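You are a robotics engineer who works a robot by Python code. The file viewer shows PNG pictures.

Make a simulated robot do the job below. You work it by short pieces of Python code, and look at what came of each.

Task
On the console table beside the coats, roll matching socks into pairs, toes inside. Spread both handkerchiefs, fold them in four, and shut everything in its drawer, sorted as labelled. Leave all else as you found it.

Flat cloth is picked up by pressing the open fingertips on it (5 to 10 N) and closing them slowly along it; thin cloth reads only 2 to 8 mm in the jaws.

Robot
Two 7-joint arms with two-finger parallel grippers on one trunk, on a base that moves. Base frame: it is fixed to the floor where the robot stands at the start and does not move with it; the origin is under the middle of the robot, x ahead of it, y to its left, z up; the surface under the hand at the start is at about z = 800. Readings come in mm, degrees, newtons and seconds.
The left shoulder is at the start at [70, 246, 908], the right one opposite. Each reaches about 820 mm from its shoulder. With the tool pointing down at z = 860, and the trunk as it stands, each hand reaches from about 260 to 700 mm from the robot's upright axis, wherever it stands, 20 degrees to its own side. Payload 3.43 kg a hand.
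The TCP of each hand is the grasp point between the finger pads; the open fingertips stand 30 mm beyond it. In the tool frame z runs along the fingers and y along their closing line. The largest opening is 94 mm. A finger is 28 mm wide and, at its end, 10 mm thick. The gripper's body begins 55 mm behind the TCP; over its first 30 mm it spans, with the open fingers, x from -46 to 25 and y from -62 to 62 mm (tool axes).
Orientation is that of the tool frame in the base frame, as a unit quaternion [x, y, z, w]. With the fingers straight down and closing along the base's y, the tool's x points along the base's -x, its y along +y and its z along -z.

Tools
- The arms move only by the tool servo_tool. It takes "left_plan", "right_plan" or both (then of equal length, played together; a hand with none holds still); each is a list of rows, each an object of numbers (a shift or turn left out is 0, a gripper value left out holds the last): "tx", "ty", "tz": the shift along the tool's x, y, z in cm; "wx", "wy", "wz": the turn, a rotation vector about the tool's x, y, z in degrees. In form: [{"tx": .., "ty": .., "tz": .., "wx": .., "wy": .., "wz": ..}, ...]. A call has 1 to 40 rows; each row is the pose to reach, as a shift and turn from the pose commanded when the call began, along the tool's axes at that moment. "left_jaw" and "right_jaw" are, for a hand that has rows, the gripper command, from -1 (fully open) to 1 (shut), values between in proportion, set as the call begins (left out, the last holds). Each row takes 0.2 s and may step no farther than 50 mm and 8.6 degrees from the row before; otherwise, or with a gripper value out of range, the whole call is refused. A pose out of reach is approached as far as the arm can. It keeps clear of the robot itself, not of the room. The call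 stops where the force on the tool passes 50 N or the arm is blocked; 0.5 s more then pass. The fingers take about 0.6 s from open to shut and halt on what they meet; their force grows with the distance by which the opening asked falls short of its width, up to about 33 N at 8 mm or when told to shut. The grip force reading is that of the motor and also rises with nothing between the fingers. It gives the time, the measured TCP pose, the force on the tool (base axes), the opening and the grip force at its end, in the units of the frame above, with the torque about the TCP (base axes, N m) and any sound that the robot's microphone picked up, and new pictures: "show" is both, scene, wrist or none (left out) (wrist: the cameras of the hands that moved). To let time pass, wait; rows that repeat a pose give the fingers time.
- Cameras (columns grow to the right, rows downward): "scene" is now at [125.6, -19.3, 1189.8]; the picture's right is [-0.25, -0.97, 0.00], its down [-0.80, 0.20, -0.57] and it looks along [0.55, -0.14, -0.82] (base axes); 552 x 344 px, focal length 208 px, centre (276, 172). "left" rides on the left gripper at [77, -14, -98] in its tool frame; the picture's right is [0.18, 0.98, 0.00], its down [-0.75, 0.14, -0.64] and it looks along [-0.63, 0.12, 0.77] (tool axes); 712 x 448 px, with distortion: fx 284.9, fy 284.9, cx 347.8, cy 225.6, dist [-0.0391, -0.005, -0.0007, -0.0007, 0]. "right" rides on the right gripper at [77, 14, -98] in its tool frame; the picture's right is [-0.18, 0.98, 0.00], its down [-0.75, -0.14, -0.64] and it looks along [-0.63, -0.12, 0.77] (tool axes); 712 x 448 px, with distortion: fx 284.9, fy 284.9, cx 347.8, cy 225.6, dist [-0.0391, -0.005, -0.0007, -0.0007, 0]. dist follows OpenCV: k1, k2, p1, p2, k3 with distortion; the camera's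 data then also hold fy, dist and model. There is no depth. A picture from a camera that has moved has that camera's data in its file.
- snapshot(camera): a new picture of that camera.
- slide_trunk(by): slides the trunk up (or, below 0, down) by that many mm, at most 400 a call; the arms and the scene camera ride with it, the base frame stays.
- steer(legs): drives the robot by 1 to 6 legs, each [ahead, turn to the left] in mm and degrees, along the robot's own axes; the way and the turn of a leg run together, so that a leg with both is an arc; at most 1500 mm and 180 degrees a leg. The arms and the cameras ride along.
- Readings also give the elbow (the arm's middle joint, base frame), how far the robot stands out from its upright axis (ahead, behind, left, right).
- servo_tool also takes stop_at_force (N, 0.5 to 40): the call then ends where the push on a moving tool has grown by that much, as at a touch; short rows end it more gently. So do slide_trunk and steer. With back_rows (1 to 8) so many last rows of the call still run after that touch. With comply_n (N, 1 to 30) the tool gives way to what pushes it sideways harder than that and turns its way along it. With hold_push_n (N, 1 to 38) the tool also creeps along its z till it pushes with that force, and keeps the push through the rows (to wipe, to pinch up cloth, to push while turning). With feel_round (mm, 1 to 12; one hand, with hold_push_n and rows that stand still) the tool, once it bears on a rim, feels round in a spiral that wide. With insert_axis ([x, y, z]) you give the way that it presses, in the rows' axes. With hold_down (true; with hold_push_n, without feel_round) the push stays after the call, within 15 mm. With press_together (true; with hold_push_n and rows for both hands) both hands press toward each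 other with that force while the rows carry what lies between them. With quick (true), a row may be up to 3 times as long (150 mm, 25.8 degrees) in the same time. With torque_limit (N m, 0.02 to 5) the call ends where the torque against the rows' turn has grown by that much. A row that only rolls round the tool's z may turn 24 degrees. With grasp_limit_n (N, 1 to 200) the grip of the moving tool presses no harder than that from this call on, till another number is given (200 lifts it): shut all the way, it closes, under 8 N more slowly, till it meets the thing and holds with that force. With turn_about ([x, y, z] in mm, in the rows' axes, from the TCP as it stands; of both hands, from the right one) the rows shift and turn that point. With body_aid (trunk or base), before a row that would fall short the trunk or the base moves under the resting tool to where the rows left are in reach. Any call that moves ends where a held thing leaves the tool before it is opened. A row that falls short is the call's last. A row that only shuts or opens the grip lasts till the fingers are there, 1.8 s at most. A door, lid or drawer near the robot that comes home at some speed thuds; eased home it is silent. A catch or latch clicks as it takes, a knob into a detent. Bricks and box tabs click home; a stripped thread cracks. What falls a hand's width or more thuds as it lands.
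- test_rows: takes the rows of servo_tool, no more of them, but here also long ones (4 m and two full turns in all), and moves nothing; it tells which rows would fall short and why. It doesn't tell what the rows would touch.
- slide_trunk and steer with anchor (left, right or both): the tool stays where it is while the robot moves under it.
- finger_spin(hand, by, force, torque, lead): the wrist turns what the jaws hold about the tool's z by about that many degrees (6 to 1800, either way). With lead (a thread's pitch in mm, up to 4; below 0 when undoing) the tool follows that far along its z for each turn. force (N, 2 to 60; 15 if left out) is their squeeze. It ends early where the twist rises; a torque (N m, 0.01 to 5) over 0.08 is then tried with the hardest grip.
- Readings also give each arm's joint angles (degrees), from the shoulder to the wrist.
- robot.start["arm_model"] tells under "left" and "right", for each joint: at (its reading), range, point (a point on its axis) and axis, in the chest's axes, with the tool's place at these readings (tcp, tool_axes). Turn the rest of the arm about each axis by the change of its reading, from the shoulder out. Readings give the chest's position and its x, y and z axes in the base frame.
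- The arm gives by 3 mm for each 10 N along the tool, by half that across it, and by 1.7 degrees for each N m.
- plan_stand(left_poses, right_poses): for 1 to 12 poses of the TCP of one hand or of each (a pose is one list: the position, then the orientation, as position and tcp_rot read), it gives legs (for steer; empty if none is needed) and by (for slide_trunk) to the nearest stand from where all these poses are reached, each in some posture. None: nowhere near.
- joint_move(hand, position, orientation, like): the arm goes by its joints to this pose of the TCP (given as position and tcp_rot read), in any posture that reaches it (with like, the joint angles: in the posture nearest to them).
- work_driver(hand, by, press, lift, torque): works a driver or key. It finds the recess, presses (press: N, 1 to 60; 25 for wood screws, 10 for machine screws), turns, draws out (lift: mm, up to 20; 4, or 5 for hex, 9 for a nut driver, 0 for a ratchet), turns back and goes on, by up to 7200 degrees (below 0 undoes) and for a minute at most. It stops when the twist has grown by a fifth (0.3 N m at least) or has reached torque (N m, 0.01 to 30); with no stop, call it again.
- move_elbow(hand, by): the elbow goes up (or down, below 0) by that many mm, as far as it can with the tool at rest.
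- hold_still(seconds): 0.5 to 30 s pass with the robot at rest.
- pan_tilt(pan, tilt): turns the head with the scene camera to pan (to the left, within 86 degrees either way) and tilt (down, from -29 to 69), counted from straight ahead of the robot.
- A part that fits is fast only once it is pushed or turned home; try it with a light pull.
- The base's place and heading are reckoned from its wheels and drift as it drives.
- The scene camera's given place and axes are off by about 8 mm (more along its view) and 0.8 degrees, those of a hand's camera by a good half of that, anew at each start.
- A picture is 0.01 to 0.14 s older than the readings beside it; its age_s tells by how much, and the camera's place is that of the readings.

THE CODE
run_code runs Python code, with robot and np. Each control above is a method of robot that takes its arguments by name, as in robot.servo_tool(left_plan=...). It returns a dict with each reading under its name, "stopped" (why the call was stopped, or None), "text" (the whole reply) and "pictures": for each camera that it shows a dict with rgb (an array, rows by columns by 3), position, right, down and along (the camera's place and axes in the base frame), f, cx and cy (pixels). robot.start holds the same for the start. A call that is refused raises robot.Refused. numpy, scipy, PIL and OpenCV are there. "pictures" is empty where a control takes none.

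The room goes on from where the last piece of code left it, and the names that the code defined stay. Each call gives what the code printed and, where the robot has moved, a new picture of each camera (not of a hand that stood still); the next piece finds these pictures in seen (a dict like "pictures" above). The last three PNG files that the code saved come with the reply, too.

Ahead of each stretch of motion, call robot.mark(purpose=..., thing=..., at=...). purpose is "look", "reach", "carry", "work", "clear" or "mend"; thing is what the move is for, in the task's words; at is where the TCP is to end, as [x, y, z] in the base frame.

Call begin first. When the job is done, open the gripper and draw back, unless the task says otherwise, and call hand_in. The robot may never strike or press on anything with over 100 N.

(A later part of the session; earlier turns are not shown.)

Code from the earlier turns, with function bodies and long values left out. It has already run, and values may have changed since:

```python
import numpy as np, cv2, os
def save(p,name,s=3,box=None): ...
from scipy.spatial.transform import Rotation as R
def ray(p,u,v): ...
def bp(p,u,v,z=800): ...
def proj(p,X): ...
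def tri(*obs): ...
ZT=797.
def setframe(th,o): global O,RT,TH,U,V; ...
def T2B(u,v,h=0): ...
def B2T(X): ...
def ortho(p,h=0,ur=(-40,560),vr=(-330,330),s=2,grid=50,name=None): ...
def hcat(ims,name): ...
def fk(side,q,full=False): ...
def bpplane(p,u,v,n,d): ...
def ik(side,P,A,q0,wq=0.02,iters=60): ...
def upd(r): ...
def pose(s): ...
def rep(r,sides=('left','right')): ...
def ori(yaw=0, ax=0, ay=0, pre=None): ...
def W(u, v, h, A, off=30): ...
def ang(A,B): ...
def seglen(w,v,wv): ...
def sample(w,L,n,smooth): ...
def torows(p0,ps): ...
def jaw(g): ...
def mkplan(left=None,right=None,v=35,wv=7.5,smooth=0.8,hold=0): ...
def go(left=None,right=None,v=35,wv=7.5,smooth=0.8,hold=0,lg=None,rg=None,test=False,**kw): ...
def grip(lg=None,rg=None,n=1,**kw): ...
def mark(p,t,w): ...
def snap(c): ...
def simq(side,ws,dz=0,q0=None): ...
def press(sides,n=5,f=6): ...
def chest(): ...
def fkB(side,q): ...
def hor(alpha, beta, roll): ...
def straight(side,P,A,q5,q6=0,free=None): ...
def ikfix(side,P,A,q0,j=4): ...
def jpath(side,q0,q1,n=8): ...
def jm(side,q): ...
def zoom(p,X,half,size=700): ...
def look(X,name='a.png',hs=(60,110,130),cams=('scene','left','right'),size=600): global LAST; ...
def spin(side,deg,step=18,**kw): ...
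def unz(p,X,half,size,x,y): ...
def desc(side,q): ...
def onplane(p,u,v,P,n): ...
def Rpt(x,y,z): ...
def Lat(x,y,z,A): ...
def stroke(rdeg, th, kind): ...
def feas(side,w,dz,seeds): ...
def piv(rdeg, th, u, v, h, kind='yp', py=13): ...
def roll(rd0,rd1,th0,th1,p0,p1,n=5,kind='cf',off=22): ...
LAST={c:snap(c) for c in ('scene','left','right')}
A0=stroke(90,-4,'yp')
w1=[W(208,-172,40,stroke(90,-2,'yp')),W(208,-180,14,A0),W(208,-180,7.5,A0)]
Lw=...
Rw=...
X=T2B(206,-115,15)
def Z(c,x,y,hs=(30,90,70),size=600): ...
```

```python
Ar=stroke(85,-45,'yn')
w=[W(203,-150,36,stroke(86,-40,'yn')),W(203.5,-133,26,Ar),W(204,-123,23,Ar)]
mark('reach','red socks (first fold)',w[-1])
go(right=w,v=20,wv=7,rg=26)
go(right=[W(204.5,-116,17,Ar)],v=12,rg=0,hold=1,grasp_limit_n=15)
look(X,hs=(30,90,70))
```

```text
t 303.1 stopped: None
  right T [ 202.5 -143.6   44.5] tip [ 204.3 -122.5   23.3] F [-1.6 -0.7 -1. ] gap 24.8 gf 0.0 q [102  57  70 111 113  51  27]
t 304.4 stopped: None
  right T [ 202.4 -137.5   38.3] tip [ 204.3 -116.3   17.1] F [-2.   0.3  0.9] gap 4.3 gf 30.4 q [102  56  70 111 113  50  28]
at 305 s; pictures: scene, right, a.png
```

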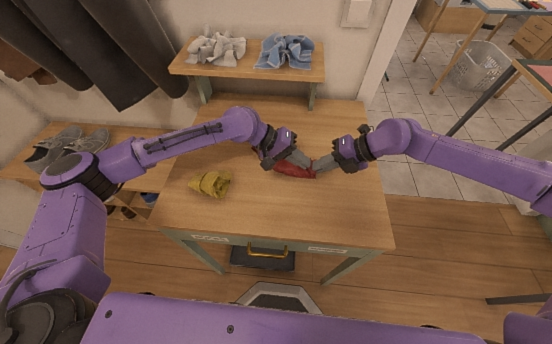

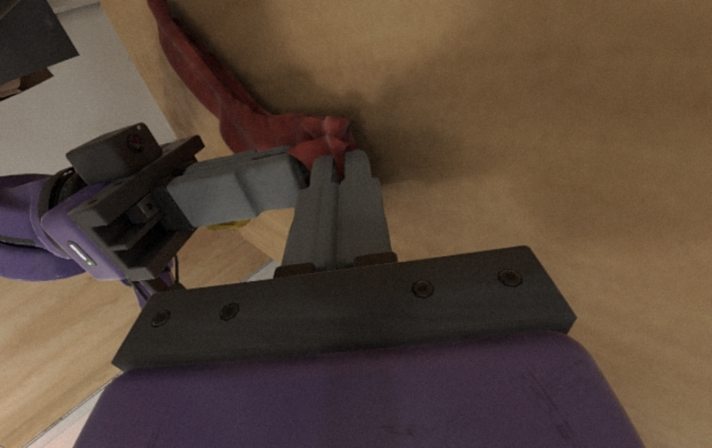

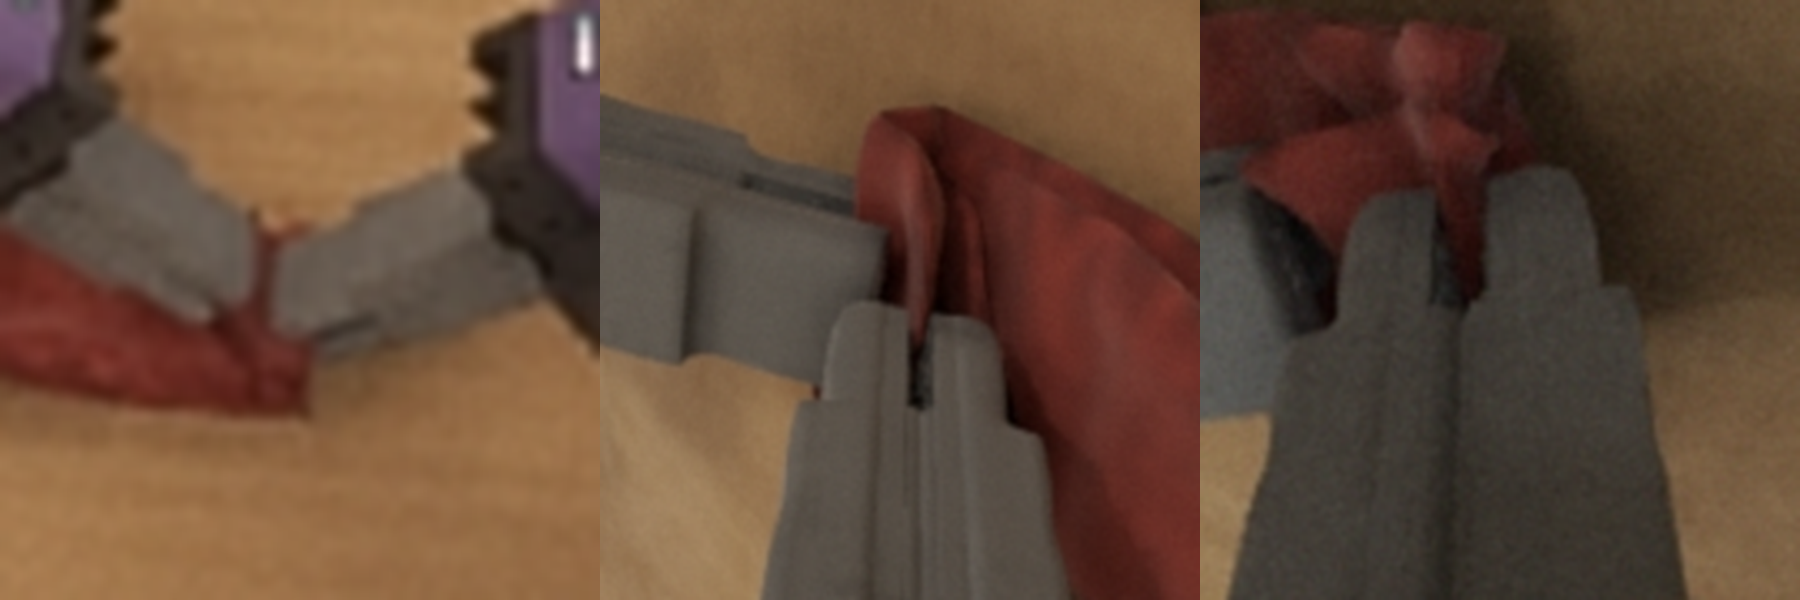

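```python
Rw=[W(185,-120,24,stroke(80,-45,'yn')),W(135,-104,26,stroke(60,-44,'yn')),W(88,-68,26,stroke(36,-42,'yn')),W(58,-22,26,stroke(12,-38,'yn'))]
simq('right',Rw+[W(85,-15,60,stroke(10,0,'yn')),W(128,-8,28,stroke(10,38,'yn'))])
Lw=[W(208,-62,56,stroke(90,52,'yp')),W(170,40,110,stroke(70,30,'yp')),W(100,125,125,stroke(40,0,'yp')),W(45,150,115,stroke(15,-25,'yp'))]
simq('left',Lw+[W(100,-10,12,stroke(10,-35,'yp')),W(120,-10,60,stroke(-10,0,'yp')),W(170,-30,32,stroke(-30,38,'yp'))])
```

```text
right [105  60  68 119 107  46  40] err 0 0 elbow [ -48.4 -529.9  245. ] wrist [ 158.1 -273.2  179.6]
right [116  63  58 139  65  39 103] err 0 0 elbow [ -66.2 -537.5  265.4] wrist [  58.7 -236.5  184.3]
right [138  26  51 141  50  47 169] err 26 6 elbow [ -17.  -399.4  399.3] wrist [   1.3 -129.7  200.1]
right [105  16  80 139  25 108 169] err 0 0 elbow [  65.6 -343.7  283.1] wrist [-74.4 -50.1 199.4]
right [100  17  93 109  64 112 135] err 0 0 elbow [  68.8 -350.2  262.8] wrist [ 85.  -15.1 280.1]
right [ 97   0  78  63  81 135  93] err 0 0 elbow [  76.7 -262.5  238.8] wrist [261.5  15.5 201.4]
left [ 77  45 102 105 -51 -60  66] err 0 0 elbow [ 13.5 384.  167.6] wrist [208.  111.4 191.5]
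left [  94   49  100  105  -30 -100   68] err 0 0 elbow [  2.9 400.3 230.9] wrist [207.6 143.4 300.6]
left [ 107   56   97  125  -25 -127   66] err 0 0 elbow [-31.1 424.7 269.2] wrist [100.1 125.  345. ]
left [  88   54  121  141  -13 -161   82] err 31 9 elbow [-14.4 417.9 219.2] wrist [  6.6 104.4 337.5]
left [  70   23   99  135  -66 -161   88] err 0 0 elbow [ 54.4 286.7 121.7] wrist [-24.6 -32.  192.2]
left [  71   22  120  113  -30 -158   53] err 0 0 elbow [ 58.6 286.8 135.2] wrist [119.9  -9.7 280.2]
left [  96   -1   78   56   11 -161   11] err 0 0 elbow [ 78.6 163.5 237.1] wrist [287.3 -97.6 205.4]
at 305 s; pictures: none, as the robot has not moved
```

```python
def lean(A,rdeg,a):
    # lean the hand to the left (a>0) of the rolling heading
    r=np.radians(rdeg);f=RT@np.array([np.cos(r),np.sin(r),0]);return R.from_rotvec(-f*np.radians(a)).as_matrix()@A
for dz in (80,130):
    print('dz',dz)
    Rw=[W(190,-122,24,stroke(80,-40,'yn')),W(145,-108,26,stroke(60,-34,'yn')),W(105,-80,26,stroke(36,-28,'yn')),W(80,-45,26,stroke(12,-20,'yn'))]
    simq('right',Rw+[W(105,-40,60,stroke(10,5,'yn')),W(145,-33,28,stroke(10,42,'yn')),W(150,-150,100,stroke(-10,0,'yn')),W(130,-40,20,stroke(-5,-35,'yn')),W(170,-40,35,stroke(0,45,'yn'))],dz)
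    Lw=[W(208,-62,56,stroke(90,52,'yp')),W(170,40,110,stroke(70,30,'yp')),W(110,110,115,stroke(40,0,'yp')),W(70,110,105,stroke(15,-25,'yp'))]
    simq('left',Lw+[W(120,-38,14,stroke(10,-38,'yp')),W(120,-30,60,stroke(5,0,'yp')),W(160,-30,32,stroke(-5,42,'yp'))],dz)
```

```text
dz 80
right [100  54  61 114 102  39  42] err 0 0 elbow [ -23.1 -512.   312.4] wrist [ 165.5 -261.3  192.6]
right [111  51  52 131  61  39 107] err 0 0 elbow [ -19.3 -502.2  348.2] wrist [  83.6 -214.6  208.5]
right [108  37  60 137  39  65 147] err 0 0 elbow [  25.  -448.4  355. ] wrist [  21.4 -140.7  220.3]
right [105  20  68 129  46  84 167] err 0 0 elbow [  61.7 -368.3  355.5] wrist [  6.4 -60.6 232.8]
right [104  19  75 107  77  93 136] err 0 0 elbow [  64.9 -359.3  351.9] wrist [123.9 -36.7 279.3]
right [ 94  -5  62  53  93 128  85] err 0 0 elbow [  75.5 -244.   295.5] wrist [290.   -7.4 191.5]
right [113  39  70 115  76  94 143] err 0 0 elbow [  15.  -451.9  378.4] wrist [ 150.  -149.9  320.1]
right [ 89  17  74 123  12 112 169] err 0 0 elbow [  73.5 -348.   279.4] wrist [  4.5 -29.  200.3]
right [ 85  -2  76  44  75 140  83] err 0 0 elbow [  75.2 -252.6  261.1] wrist [325.6 -40.1 190.7]
left [ 69  44  99 103 -57 -54  57] err 0 0 elbow [  7.3 379.7 212.8] wrist [208.  111.4 191.5]
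left [ 85  51  97 107 -40 -91  61] err 0 0 elbow [ -1.5 405.3 278.7] wrist [207.6 143.4 300.6]
left [  96   55   92  127  -46 -114   60] err 0 0 elbow [-17.5 419.8 312.8] wrist [110.1 110.  335. ]
left [  71   45  110  141  -49 -153   77] err 24 7 elbow [  6.9 386.7 229.9] wrist [ 18.2  61.1 311.1]
left [  46   18  101  125 -104 -153   65] err 0 0 elbow [  1.1 262.2  99.7] wrist [-13.6 -61.6 187.4]
left [  58   19  118  111  -51 -151   58] err 0 0 elbow [ 38.3 270.7 154.6] wrist [119.9 -29.8 280.3]
left [  73    5  102   56   -6 -161   34] err 0 0 elbow [ 70.9 195.8 211.7] wrist [306.7 -42.7 195.6]
dz 130
right [ 95  51  59 110 103  33  40] err 0 0 elbow [ -11.9 -502.9  344. ] wrist [ 165.5 -261.3  192.5]
right [104  48  51 127  50  35 114] err 0 0 elbow [  -4.8 -493.5  373.4] wrist [  83.6 -214.6  208.5]
right [ 97  37  59 134  28  66 148] err 0 0 elbow [  33.9 -446.5  358.7] wrist [  21.4 -140.7  220.3]
right [ 94  21  67 127  33  87 166] err 0 0 elbow [  68.6 -369.3  349.6] wrist [  6.4 -60.6 232.8]
right [ 94  19  76 106  67  94 137] err 0 0 elbow [  70.9 -359.8  354. ] wrist [123.9 -36.7 279.3]
right [ 86  -6  64  47  87 126  84] err 0 0 elbow [  71.8 -235.2  306.9] wrist [290.   -7.4 191.5]
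right [102  40  73 115  67  94 145] err 0 0 elbow [  25.1 -454.8  385.2] wrist [ 150.1 -150.   320. ]
right [ 81  16  72 119   3 111 169] err 0 0 elbow [  68.4 -347.3  286.1] wrist [  4.4 -29.  200.2]
right [ 79  -6  77  36  71 138  80] err 0 0 elbow [  67.4 -235.3  280.9] wrist [325.5 -40.1 190.9]
left [ 63  42  98  99 -59 -51  51] err 0 0 elbow [  3.3 373.  240.5] wrist [208.  111.4 191.5]
left [ 80  50  95 106 -47 -86  57] err 0 0 elbow [ -3.1 404.7 308.9] wrist [207.6 143.4 300.6]
left [  90   55   89  127  -56 -108   57] err 0 0 elbow [-17.3 420.6 341.8] wrist [110.1 110.  335.1]
left [  74   48   96  141  -72 -133   64] err 24 6 elbow [  0.2 395.4 283.8] wrist [ 15.8  60.7 305.4]
left [  50   20   91  121 -115 -136   61] err 0 0 elbow [  8.7 272.6 162.1] wrist [-13.6 -61.5 187.4]
left [  57   22  111  110  -67 -134   44] err 0 0 elbow [ 32.  284.4 201. ] wrist [119.9 -29.8 280.2]
left [  68    3  102   51  -19 -153   22] err 0 0 elbow [ 63.1 184.1 239.6] wrist [306.6 -42.8 195.6]
at 305 s; pictures: none, as the robot has not moved
```

```python
Lw=[W(208,-72,46,stroke(90,52,'yp')),W(195,0,75,stroke(80,40,'yp')),W(160,75,80,stroke(60,18,'yp'))]
mark('clear','red socks (toe)',Lw[-1])
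grip(lg=12)
go(left=Lw,v=35,wv=8)
r=robot.slide_trunk(by=110,anchor='right');rep(r);print(r['text'][:300])
Rw=[W(190,-120,24,stroke(80,-42,'yn')),W(145,-106,26,stroke(60,-37,'yn')),W(103,-78,26,stroke(36,-33,'yn')),W(78,-42,26,stroke(14,-28,'yn'))]
go(right=Rw,test=True)
look(X,hs=(40,120,90))
```

```text
t 305.1 stopped: None
  left T [208.1 -71.2  45.5] tip [208.1 -94.8  26.9] F [ 0.9 -2.1 -0.3] gap 12.1 gf 0.0 q [ 76  39  99 103 -57 -56  66]
t 307.6 stopped: None
  left T [165.3  83.7 108.9] tip [160.6  75.5  80.4] F [ 1.  -0.9 -0.1] gap 12.1 gf 0.0 q [  96   50   96  108  -33 -109   65]
t 310.5 stopped: None
  left T [165.2  83.3 217.5] tip [160.5  75.3 189. ] F [ 0.3 -0.2 -0.4] gap 12.1 gf 0.0 q [  95   50   96  108  -33 -109   65]
  right T [ 202.6 -137.6   37.7] tip [ 204.4 -116.5   16.5] F [-1.5 -0.3  0.4] gap 4.5 gf 15.6 q [ 88  52  67 105 114  39  21]
time: 310.5
left_position: [540.9, -35.5, 1014.5]
left_tcp_rot: [0.419, 0.894, -0.142, -0.069]
left_contact_force: [0.2, -0.3, -0.4]
left_ft_torque: [0.04, 0.06, -0.02]
left_finger_gap: 12.1
left_grasp_force: 0.0
left_joint angles: [95.4, 49.9, 96.0, 108.0, -32.6, -108.9, 65.3]
left_elbow: [497.0, 3
12 rows: every row is in reach
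at 311 s; pictures: scene, left, a.png
```

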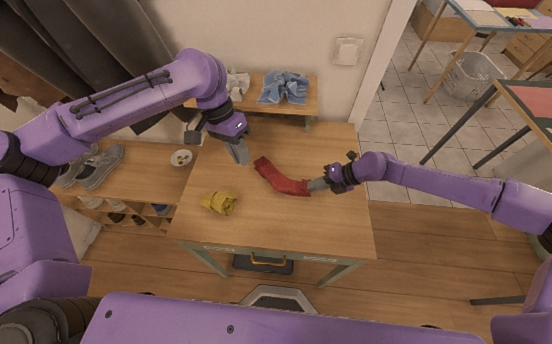

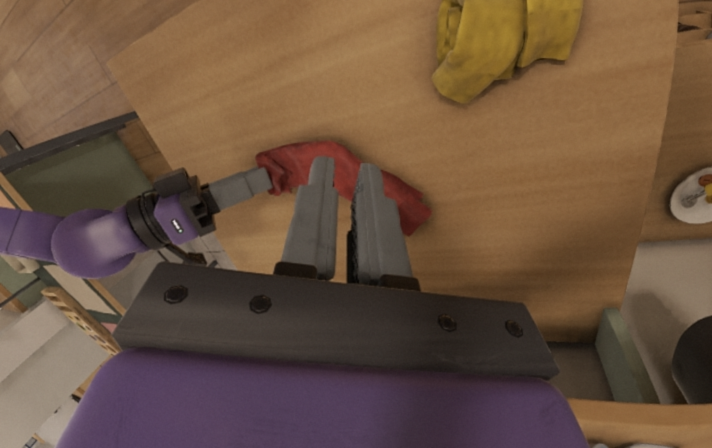

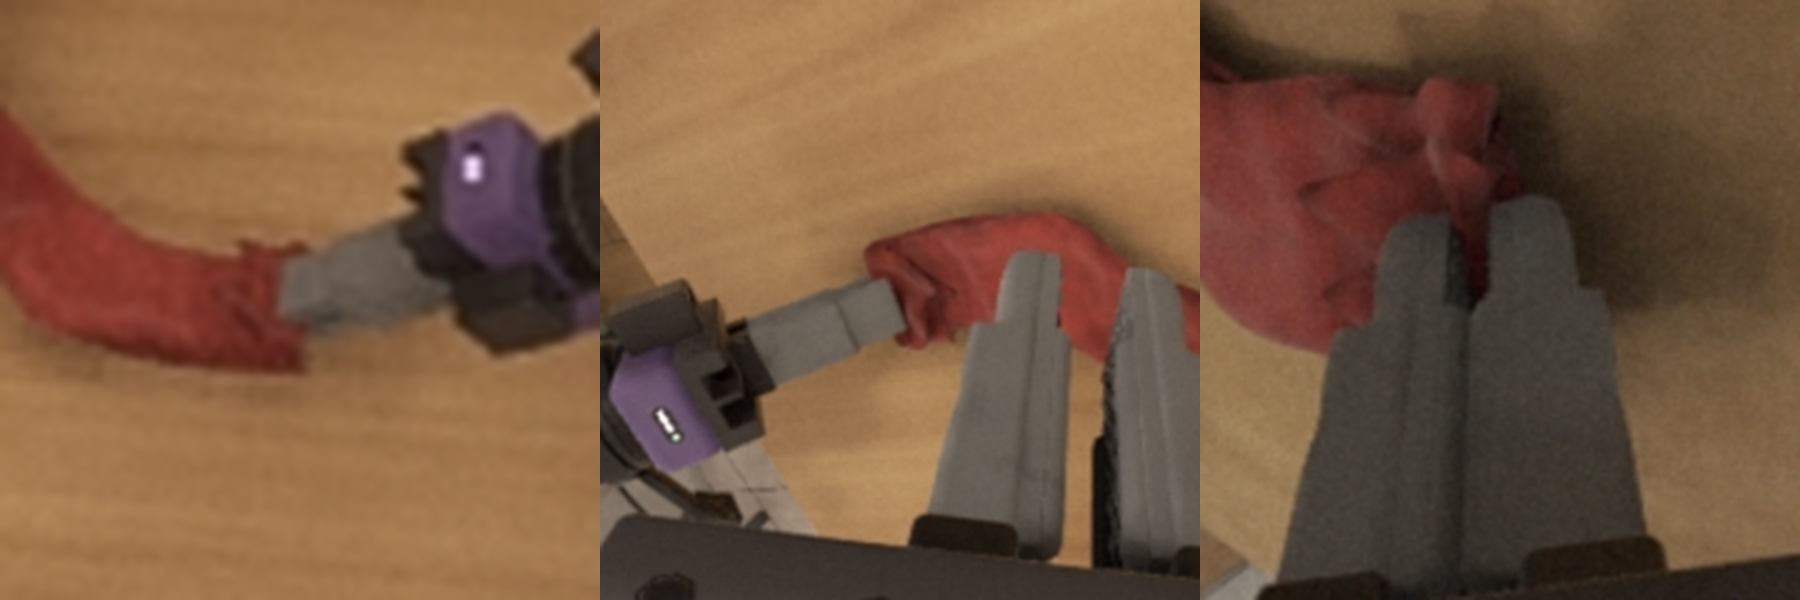

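```python
Lw=[W(130,115,160,stroke(40,2,'yp')),W(95,135,125,stroke(18,-15,'yp'))]
mark('carry','red socks (swing round to roll)',Rw[-1])
go(left=Lw,right=Rw,v=22,wv=5,lg=30)
X=T2B(140,-30,10)
look(X,hs=(70,170,200))
i1,_=ortho(LAST['left'],h=9,ur=(40,360),vr=(-140,100),s=2.2,grid=20)
i2,_=ortho(LAST['scene'],h=9,ur=(40,360),vr=(-140,100),s=2.2,grid=20)
i3,_=ortho(LAST['right'],h=9,ur=(40,360),vr=(-140,100),s=2.2,grid=20)
hcat([i1,i2,i3],'b.png')
```

```text
t 315.1 stopped: None
  left T [ 87.5 132.4 154.6] tip [ 94.9 134.7 125.6] F [0.3 0.3 0.4] gap 30.1 gf 0.1 q [  89   62   95  142  -64 -116   46]
  right T [ 64.  -45.6  52.9] tip [ 77.7 -42.1  26.4] F [0.8 0.6 0.6] gap 4.1 gf 14.9 q [ 85  24  73 132  15 100 159]
at 315 s; pictures: scene, right, left, a.png, b.png
```

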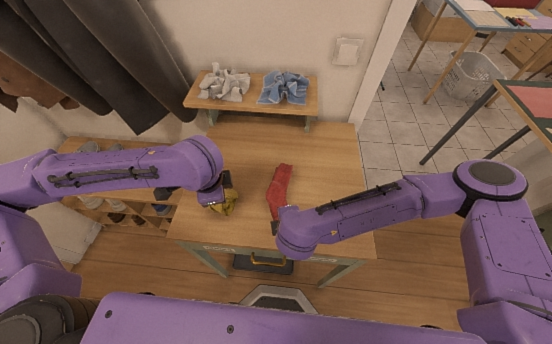

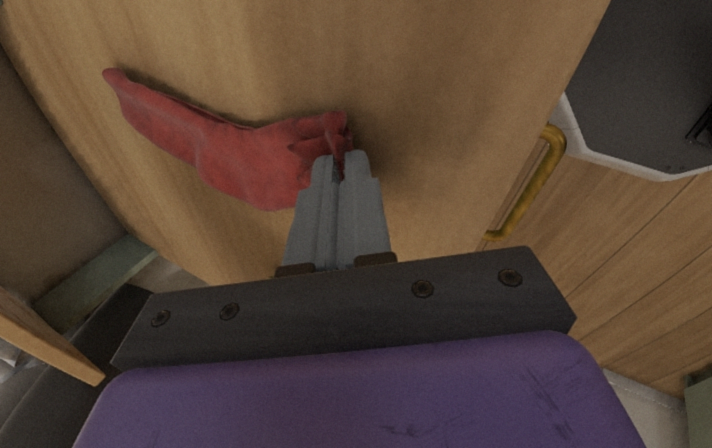

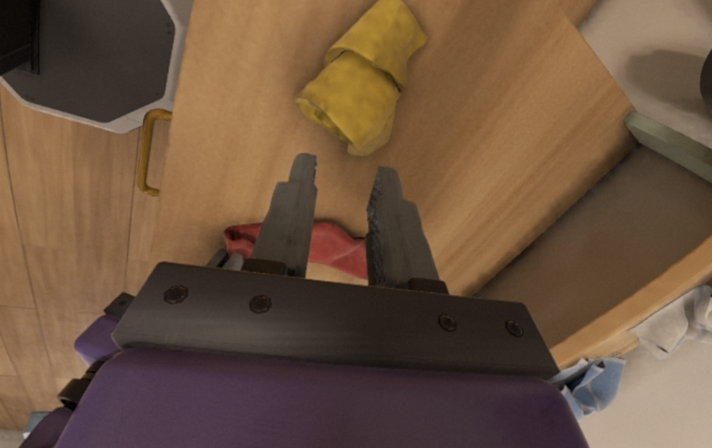

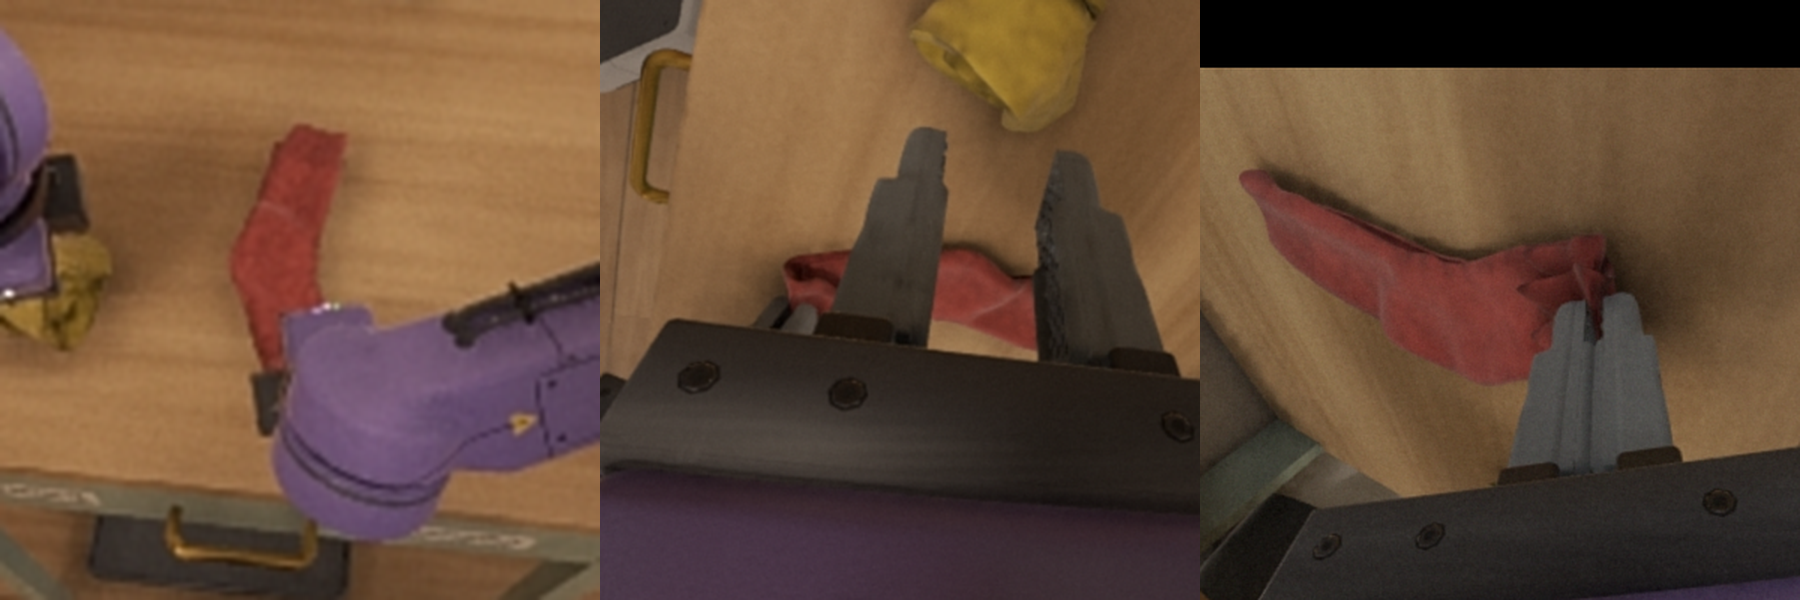

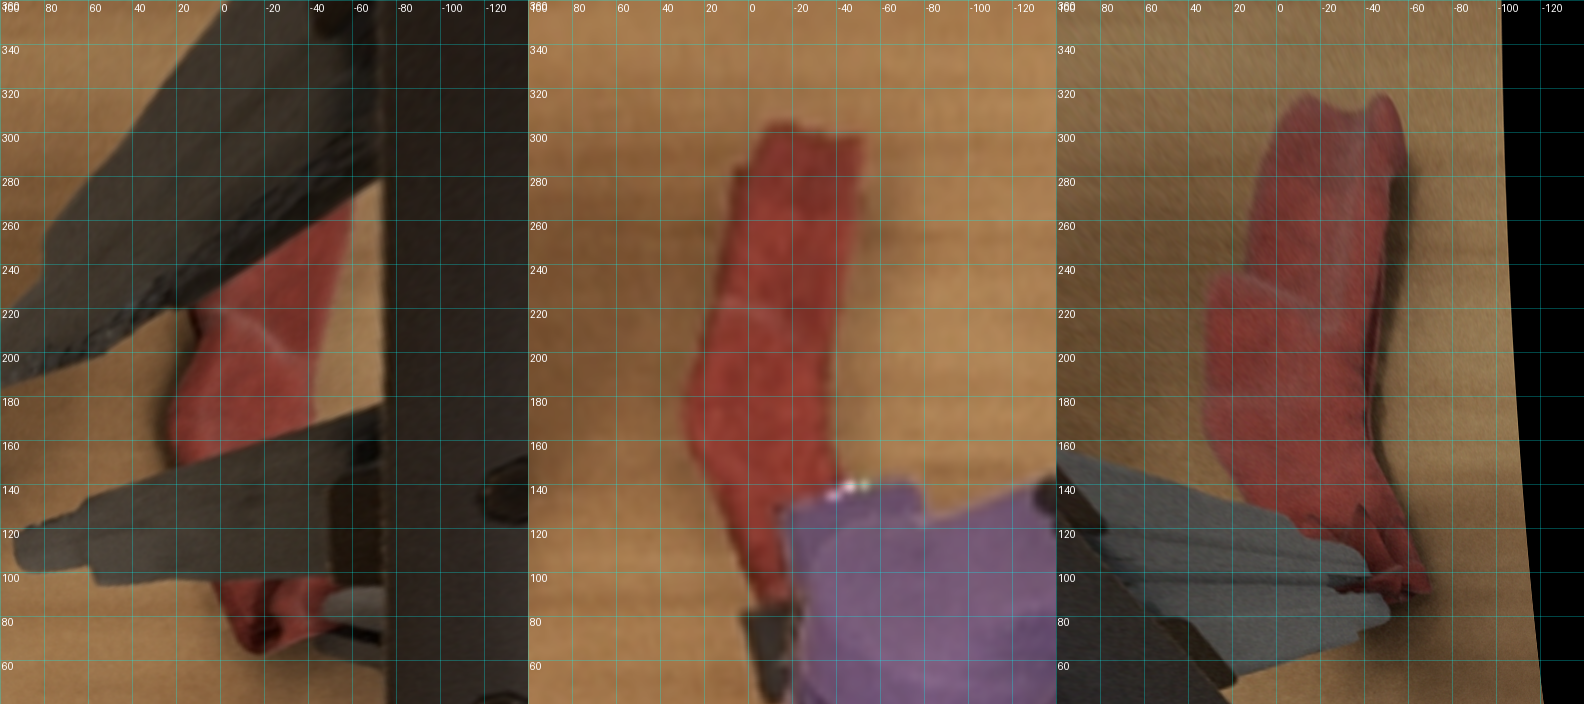

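```python
Rw=[W(78,-43,41,stroke(15,-12,'yn')),W(94,-38,47,lean(stroke(17,10,'yn'),17,-3)),W(113,-32,40,lean(stroke(18,30,'yn'),18,-6)),W(126,-27,26,lean(stroke(18,43,'yn'),18,-7))]
r=go(right=Rw,test=True)
if 'every row' in r['text']:
    mark('work','red socks (second turn)',Rw[-1])
    go(right=Rw,v=20,wv=6)
    X=T2B(112,-32,15)
    look(X,hs=(30,70,90))
```

```text
11 rows: every row is in reach
t 318.4 stopped: None
  right T [146.4 -23.5  47.7] tip [126.1 -27.   25.9] F [ 1.2 -0.1 -2.2] gap 3.6 gf 12.9 q [ 83  -2  74  54  77 131  78]
at 318 s; pictures: scene, right, a.png
```

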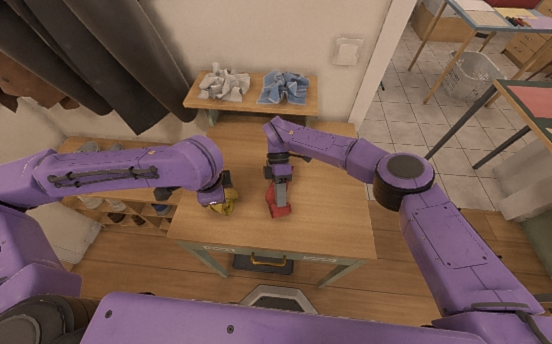

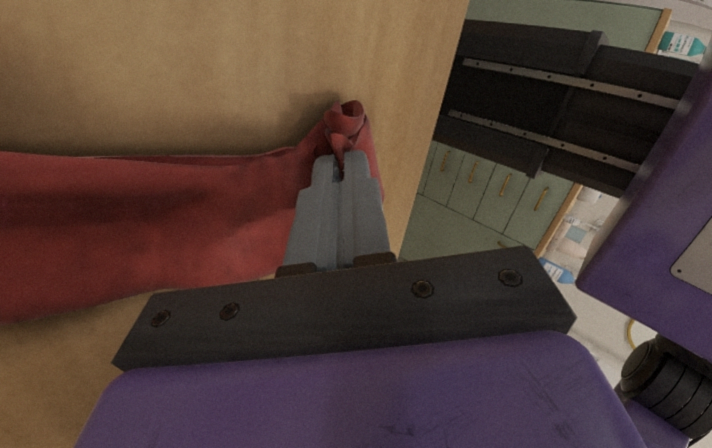

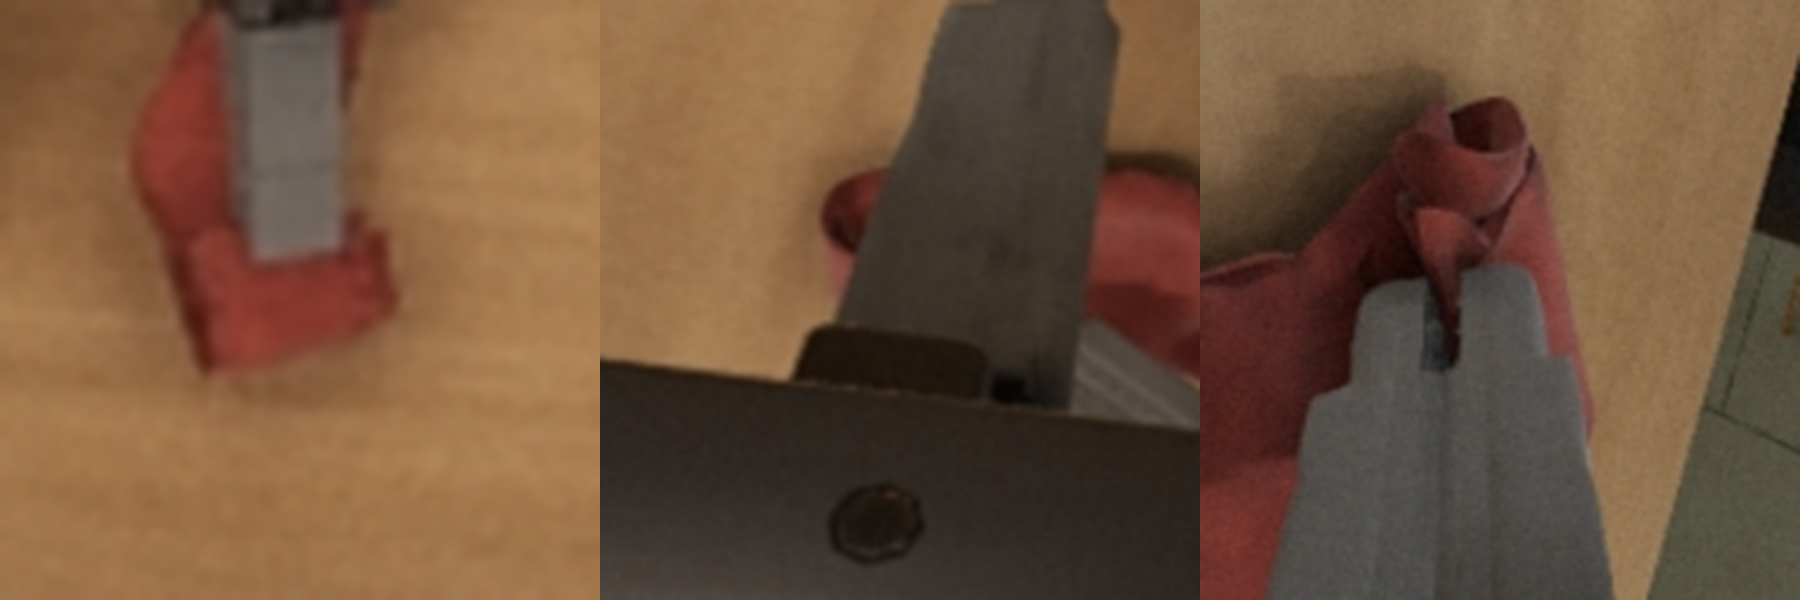

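```python
hs=(30,70,90)
def Z(c,x,y,size=600):
    i=('scene','left','right').index(c);return (LAST[c],*unz(LAST[c],X,hs[i],size,x-i*size,y))
for nm,obs in (('leftcorner',[Z('scene',208,370),Z('left',822,205)]),('rightcorner',[Z('scene',397,305),Z('right',1510,98)])):
    P,e=tri(*obs);print(nm,B2T(P),np.round(e,1))
for h in (10,15,20,25): print(h,B2T(bp(*Z('left',822,205),ZT+h)),B2T(bp(*Z('right',1515,105),ZT+h)),B2T(bp(*Z('scene',300,345),ZT+h)))
P,A=pose('right');print('finger tip in scene',proj(LAST['scene'],P+30*A[:,2]),Z('scene',298,258)[1:], proj(LAST['scene'],[P+30*A[:,2]+12*A[:,1],P+30*A[:,2]-12*A[:,1]]))
i2,_=ortho(LAST['scene'],h=15,ur=(60,320),vr=(-100,60),s=3,grid=20)
i3,_=ortho(LAST['right'],h=9,ur=(60,320),vr=(-100,60),s=3,grid=20)
hcat([i2,i3],'b.png')
```

```text
leftcorner [85.8 -3.7 16.9] [2.3 2.3]
rightcorner [115.5 -61.8  13.7] [2.8 2.8]
10 [85.2 -8.5 10. ] [109.8 -62.7  10. ] [101.8 -30.6  10. ]
15 [83.9 -4.2 15. ] [115.3 -63.9  15. ] [ 99.7 -30.6  15. ]
20 [82.7  0.1 20. ] [120.7 -65.1  20. ] [ 97.6 -30.7  20. ]
25 [81.5  4.5 25. ] [126.2 -66.2  25. ] [ 95.4 -30.7  25. ]
finger tip in scene [[281.6 205.8]] (281.8, 206.8) [[282.6 207.2]
 [280.5 204.5]]
at 318 s; pictures: b.png
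```

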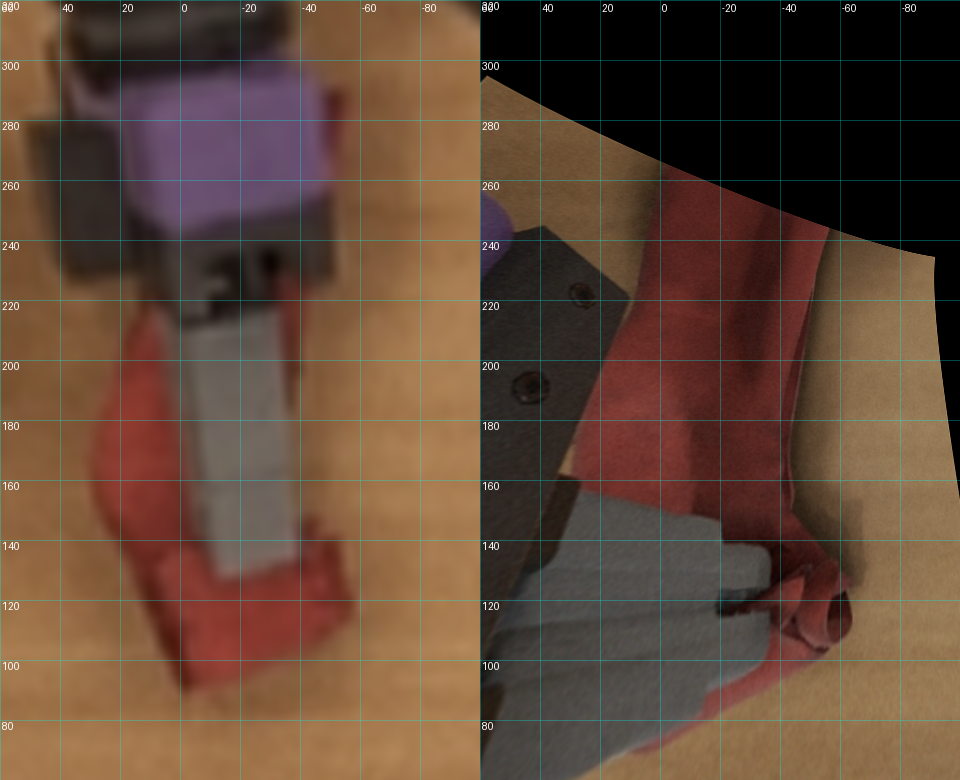

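```python
Rw=[W(144,-19,24,lean(stroke(20,42,'yn'),20,-9))]
Lw=[W(70,55,85,stroke(22,-28,'yp')),W(84,-36,52,stroke(23,-32,'yp'))]
r=go(left=Lw,right=Rw,test=True)
if 'every row' in r['text']:
    mark('reach','red socks (rear of the roll)',Lw[-1])
    go(left=Lw,right=Rw,v=28,wv=6,lg=28)
    X=T2B(118,-28,15);hs=(30,90,90)
    look(X,hs=hs)
```

```text
8 rows: every row is in reach
t 320.7 stopped: None
  left T [ 69.8 -42.   78.1] tip [ 84.4 -35.8  52.6] F [-0.3  0.5  0.6] gap 27.0 gf 0.0 q [  89   12   76  124  -75 -128   92]
  right T [164.  -14.9  45.4] tip [143.9 -18.7  23.5] F [ 1.7 -0.4 -2.4] gap 3.6 gf 12.8 q [ 83  -8  71  43  76 135  67]
at 321 s; pictures: scene, right, left, a.png
```

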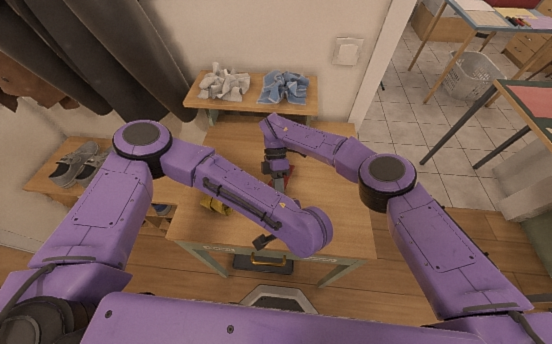

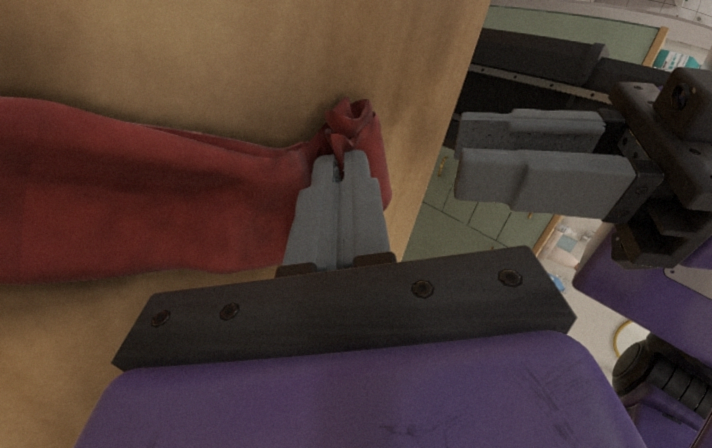

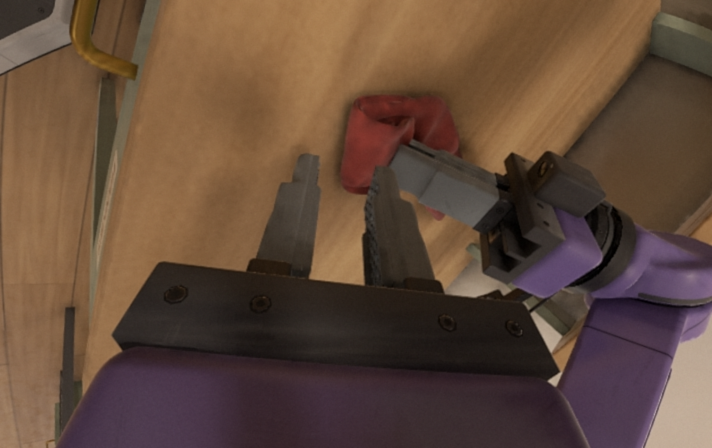

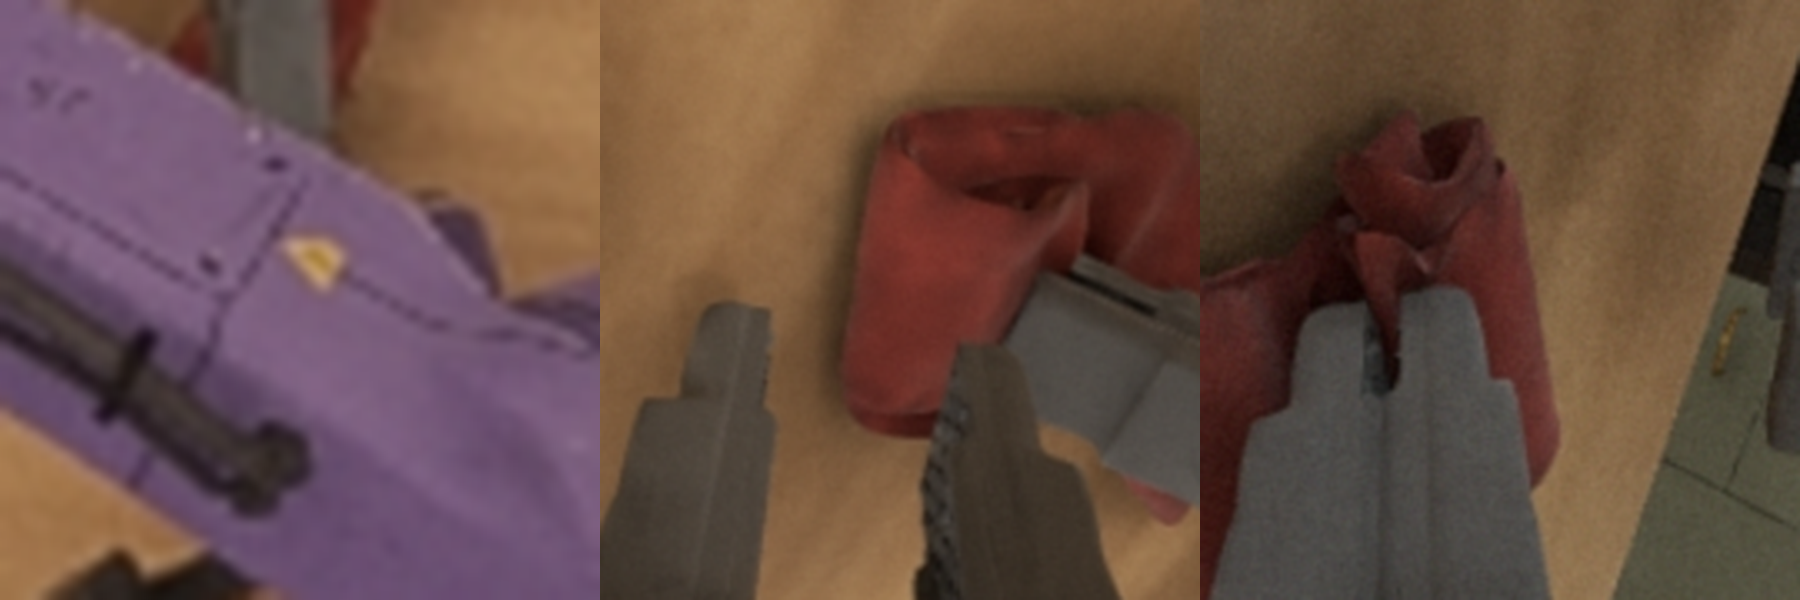

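```python
def sh(P,o,rdeg):
    T=B2T(P);r=np.radians(rdeg);d=T[:2]-np.array(o);return np.round([d@[np.cos(r),np.sin(r)],d@[-np.sin(r),np.cos(r)],T[2]],1)
o=(110,-28)
for nm,z in (('L leftcorner',Z('left',890,128)),('L mid',Z('left',860,250)),('L right',Z('left',843,395)),('R right',Z('right',1512,175)),('R mid',Z('right',1538,310)),('R left',Z('right',1560,430)),('L crease1 left',Z('left',1085,185))):
    print(nm,[sh(bp(*z,ZT+h),o,23).tolist() for h in (8,14,20,26,32)])
P,A=pose('right');print('right tip',sh(P+30*A[:,2],o,23))
```

```text
L leftcorner [[0.9, 29.0, 8.0], [-3.6, 31.1, 14.0], [-8.0, 33.2, 20.0], [-12.4, 35.3, 26.0], [-16.9, 37.4, 32.0]]
L mid [[-0.5, 5.5, 8.0], [-4.9, 8.6, 14.0], [-9.2, 11.6, 20.0], [-13.6, 14.7, 26.0], [-18.0, 17.8, 32.0]]
L right [[2.5, -28.5, 8.0], [-2.0, -24.0, 14.0], [-6.5, -19.5, 20.0], [-11.0, -15.1, 26.0], [-15.5, -10.6, 32.0]]
R right [[-3.8, -19.8, 8.0], [2.4, -24.4, 14.0], [8.7, -28.9, 20.0], [15.0, -33.4, 26.0], [21.2, -38.0, 32.0]]
R mid [[-9.5, 11.0, 8.0], [-2.9, 4.7, 14.0], [3.7, -1.6, 20.0], [10.2, -7.8, 26.0], [16.8, -14.1, 32.0]]
R left [[-15.9, 47.2, 8.0], [-9.0, 38.9, 14.0], [-2.0, 30.6, 20.0], [4.9, 22.3, 26.0], [11.9, 14.0, 32.0]]
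L crease1 left [[56.0, 17.2, 8.0], [49.3, 19.8, 14.0], [42.5, 22.3, 20.0], [35.8, 24.9, 26.0], [29.1, 27.5, 32.0]]
right tip [34.8 -4.7 23.5]
at 321 s; pictures: none, as the robot has not moved
```

```python
def S(s,l,h,th,kind,o,rdeg,ln=0,off=30):
    r=np.radians(rdeg);A=stroke(rdeg,th,kind)
    if ln:A=lean(A,rdeg,ln)
    return W(o[0]+s*np.cos(r)-l*np.sin(r),o[1]+s*np.sin(r)+l*np.cos(r),h,A,off)
w=[S(-6,0,33,-32,'yp',o,23),S(5.5,0,17,-32,'yp',o,23)]
mark('reach','red socks (rear of the roll)',w[-1])
r=go(left=w,v=16,stop_at_force=8)
if not r['stopped']:
    go(left=[S(16,0,12.5,-32,'yp',o,23)],v=14,lg=0,hold=1,grasp_limit_n=15)
look(X,hs=hs)
```

```text
t 323.0 stopped: None
  left T [100.3 -32.8  42.9] tip [115.  -26.6  17.4] F [-0.7  0.6  1.2] gap 27.0 gf 0.0 q [  83   15   75  120  -86 -123   83]
t 324.6 stopped: None
  left T [109.9 -27.4  38.5] tip [124.6 -21.2  13.1] F [-1.4 -0.2  2.8] gap 5.9 gf 20.1 q [  81   17   75  119  -88 -123   80]
at 325 s; pictures: scene, left, a.png
```

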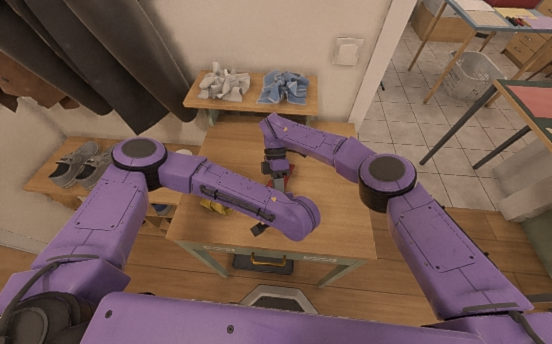

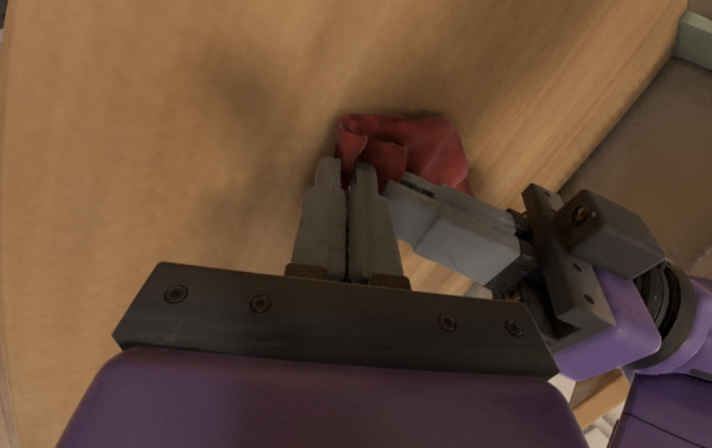

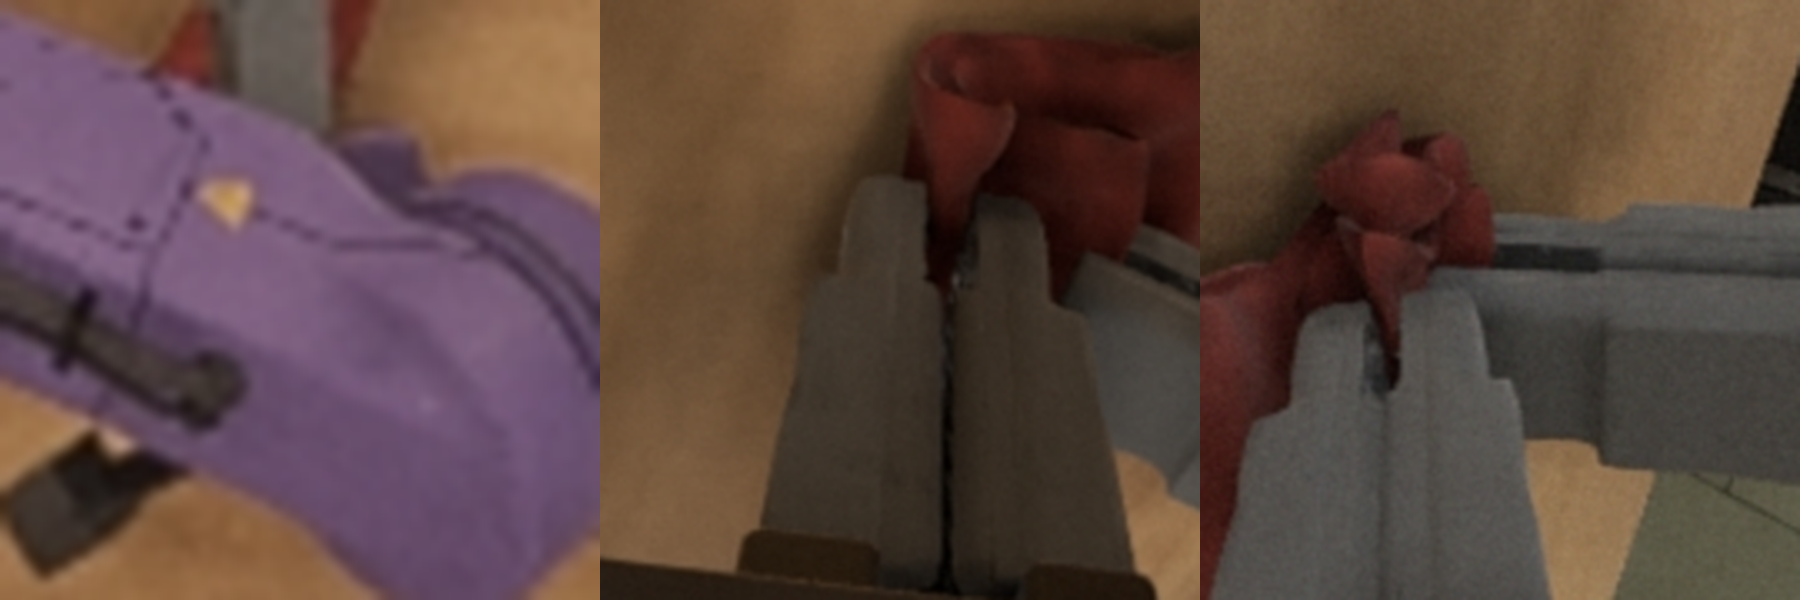

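```python
Rw=[W(159,-15,41,lean(stroke(20,41,'yn'),20,-9)),W(168,-70,85,lean(stroke(20,28,'yn'),20,-12)),W(140,-165,110,lean(stroke(18,2,'yn'),18,-8)),W(95,-205,105,stroke(16,-15,'yn'))]
Lw=[W(114,-32,32,stroke(23,-25,'yp')),W(94,-56,46,stroke(23,-8,'yp'))]
r=go(right=Rw,test=True)
if 'every row' in r['text']:
    mark('clear','red socks (roll)',Rw[-1])
    grip(rg=13)
    go(right=Rw,v=35,wv=8)
    mark('work','red socks (third turn)',Lw[-1])
    go(left=Lw,v=20,wv=6)
    X=T2B(130,-45,15);hs=(50,150,120)
    look(X,hs=hs)
    i1,_=ortho(LAST['left'],h=9,ur=(40,320),vr=(-140,60),s=2.5,grid=20)
    i2,_=ortho(LAST['scene'],h=9,ur=(40,320),vr=(-140,60),s=2.5,grid=20)
    i3,_=ortho(LAST['right'],h=9,ur=(40,320),vr=(-140,60),s=2.5,grid=20)
    hcat([i1,i2,i3],'b.png')
```

```text
11 rows: every row is in reach
t 325.1 stopped: None
  right T [163.8 -14.7  46.3] tip [143.7 -18.6  24.4] F [ 1.4 -0.4 -3. ] gap 13.7 gf 0.0 q [ 83  -8  71  44  76 135  67]
t 328.3 stopped: None
  right T [  88.1 -207.7  133.2] tip [  95.6 -205.5  104.2] F [-0.2  0.7  0.5] gap 13.7 gf 0.1 q [ 92  64  87 142  47  98 123]
t 329.9 stopped: None
  left T [ 90.8 -57.8  75.7] tip [ 94.6 -56.1  46. ] F [-0.1  0.4  0. ] gap 5.0 gf 13.5 q [  80   19   88  114  -70 -114   66]
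at 331 s; pictures: scene, right, left, a.png, b.png
```

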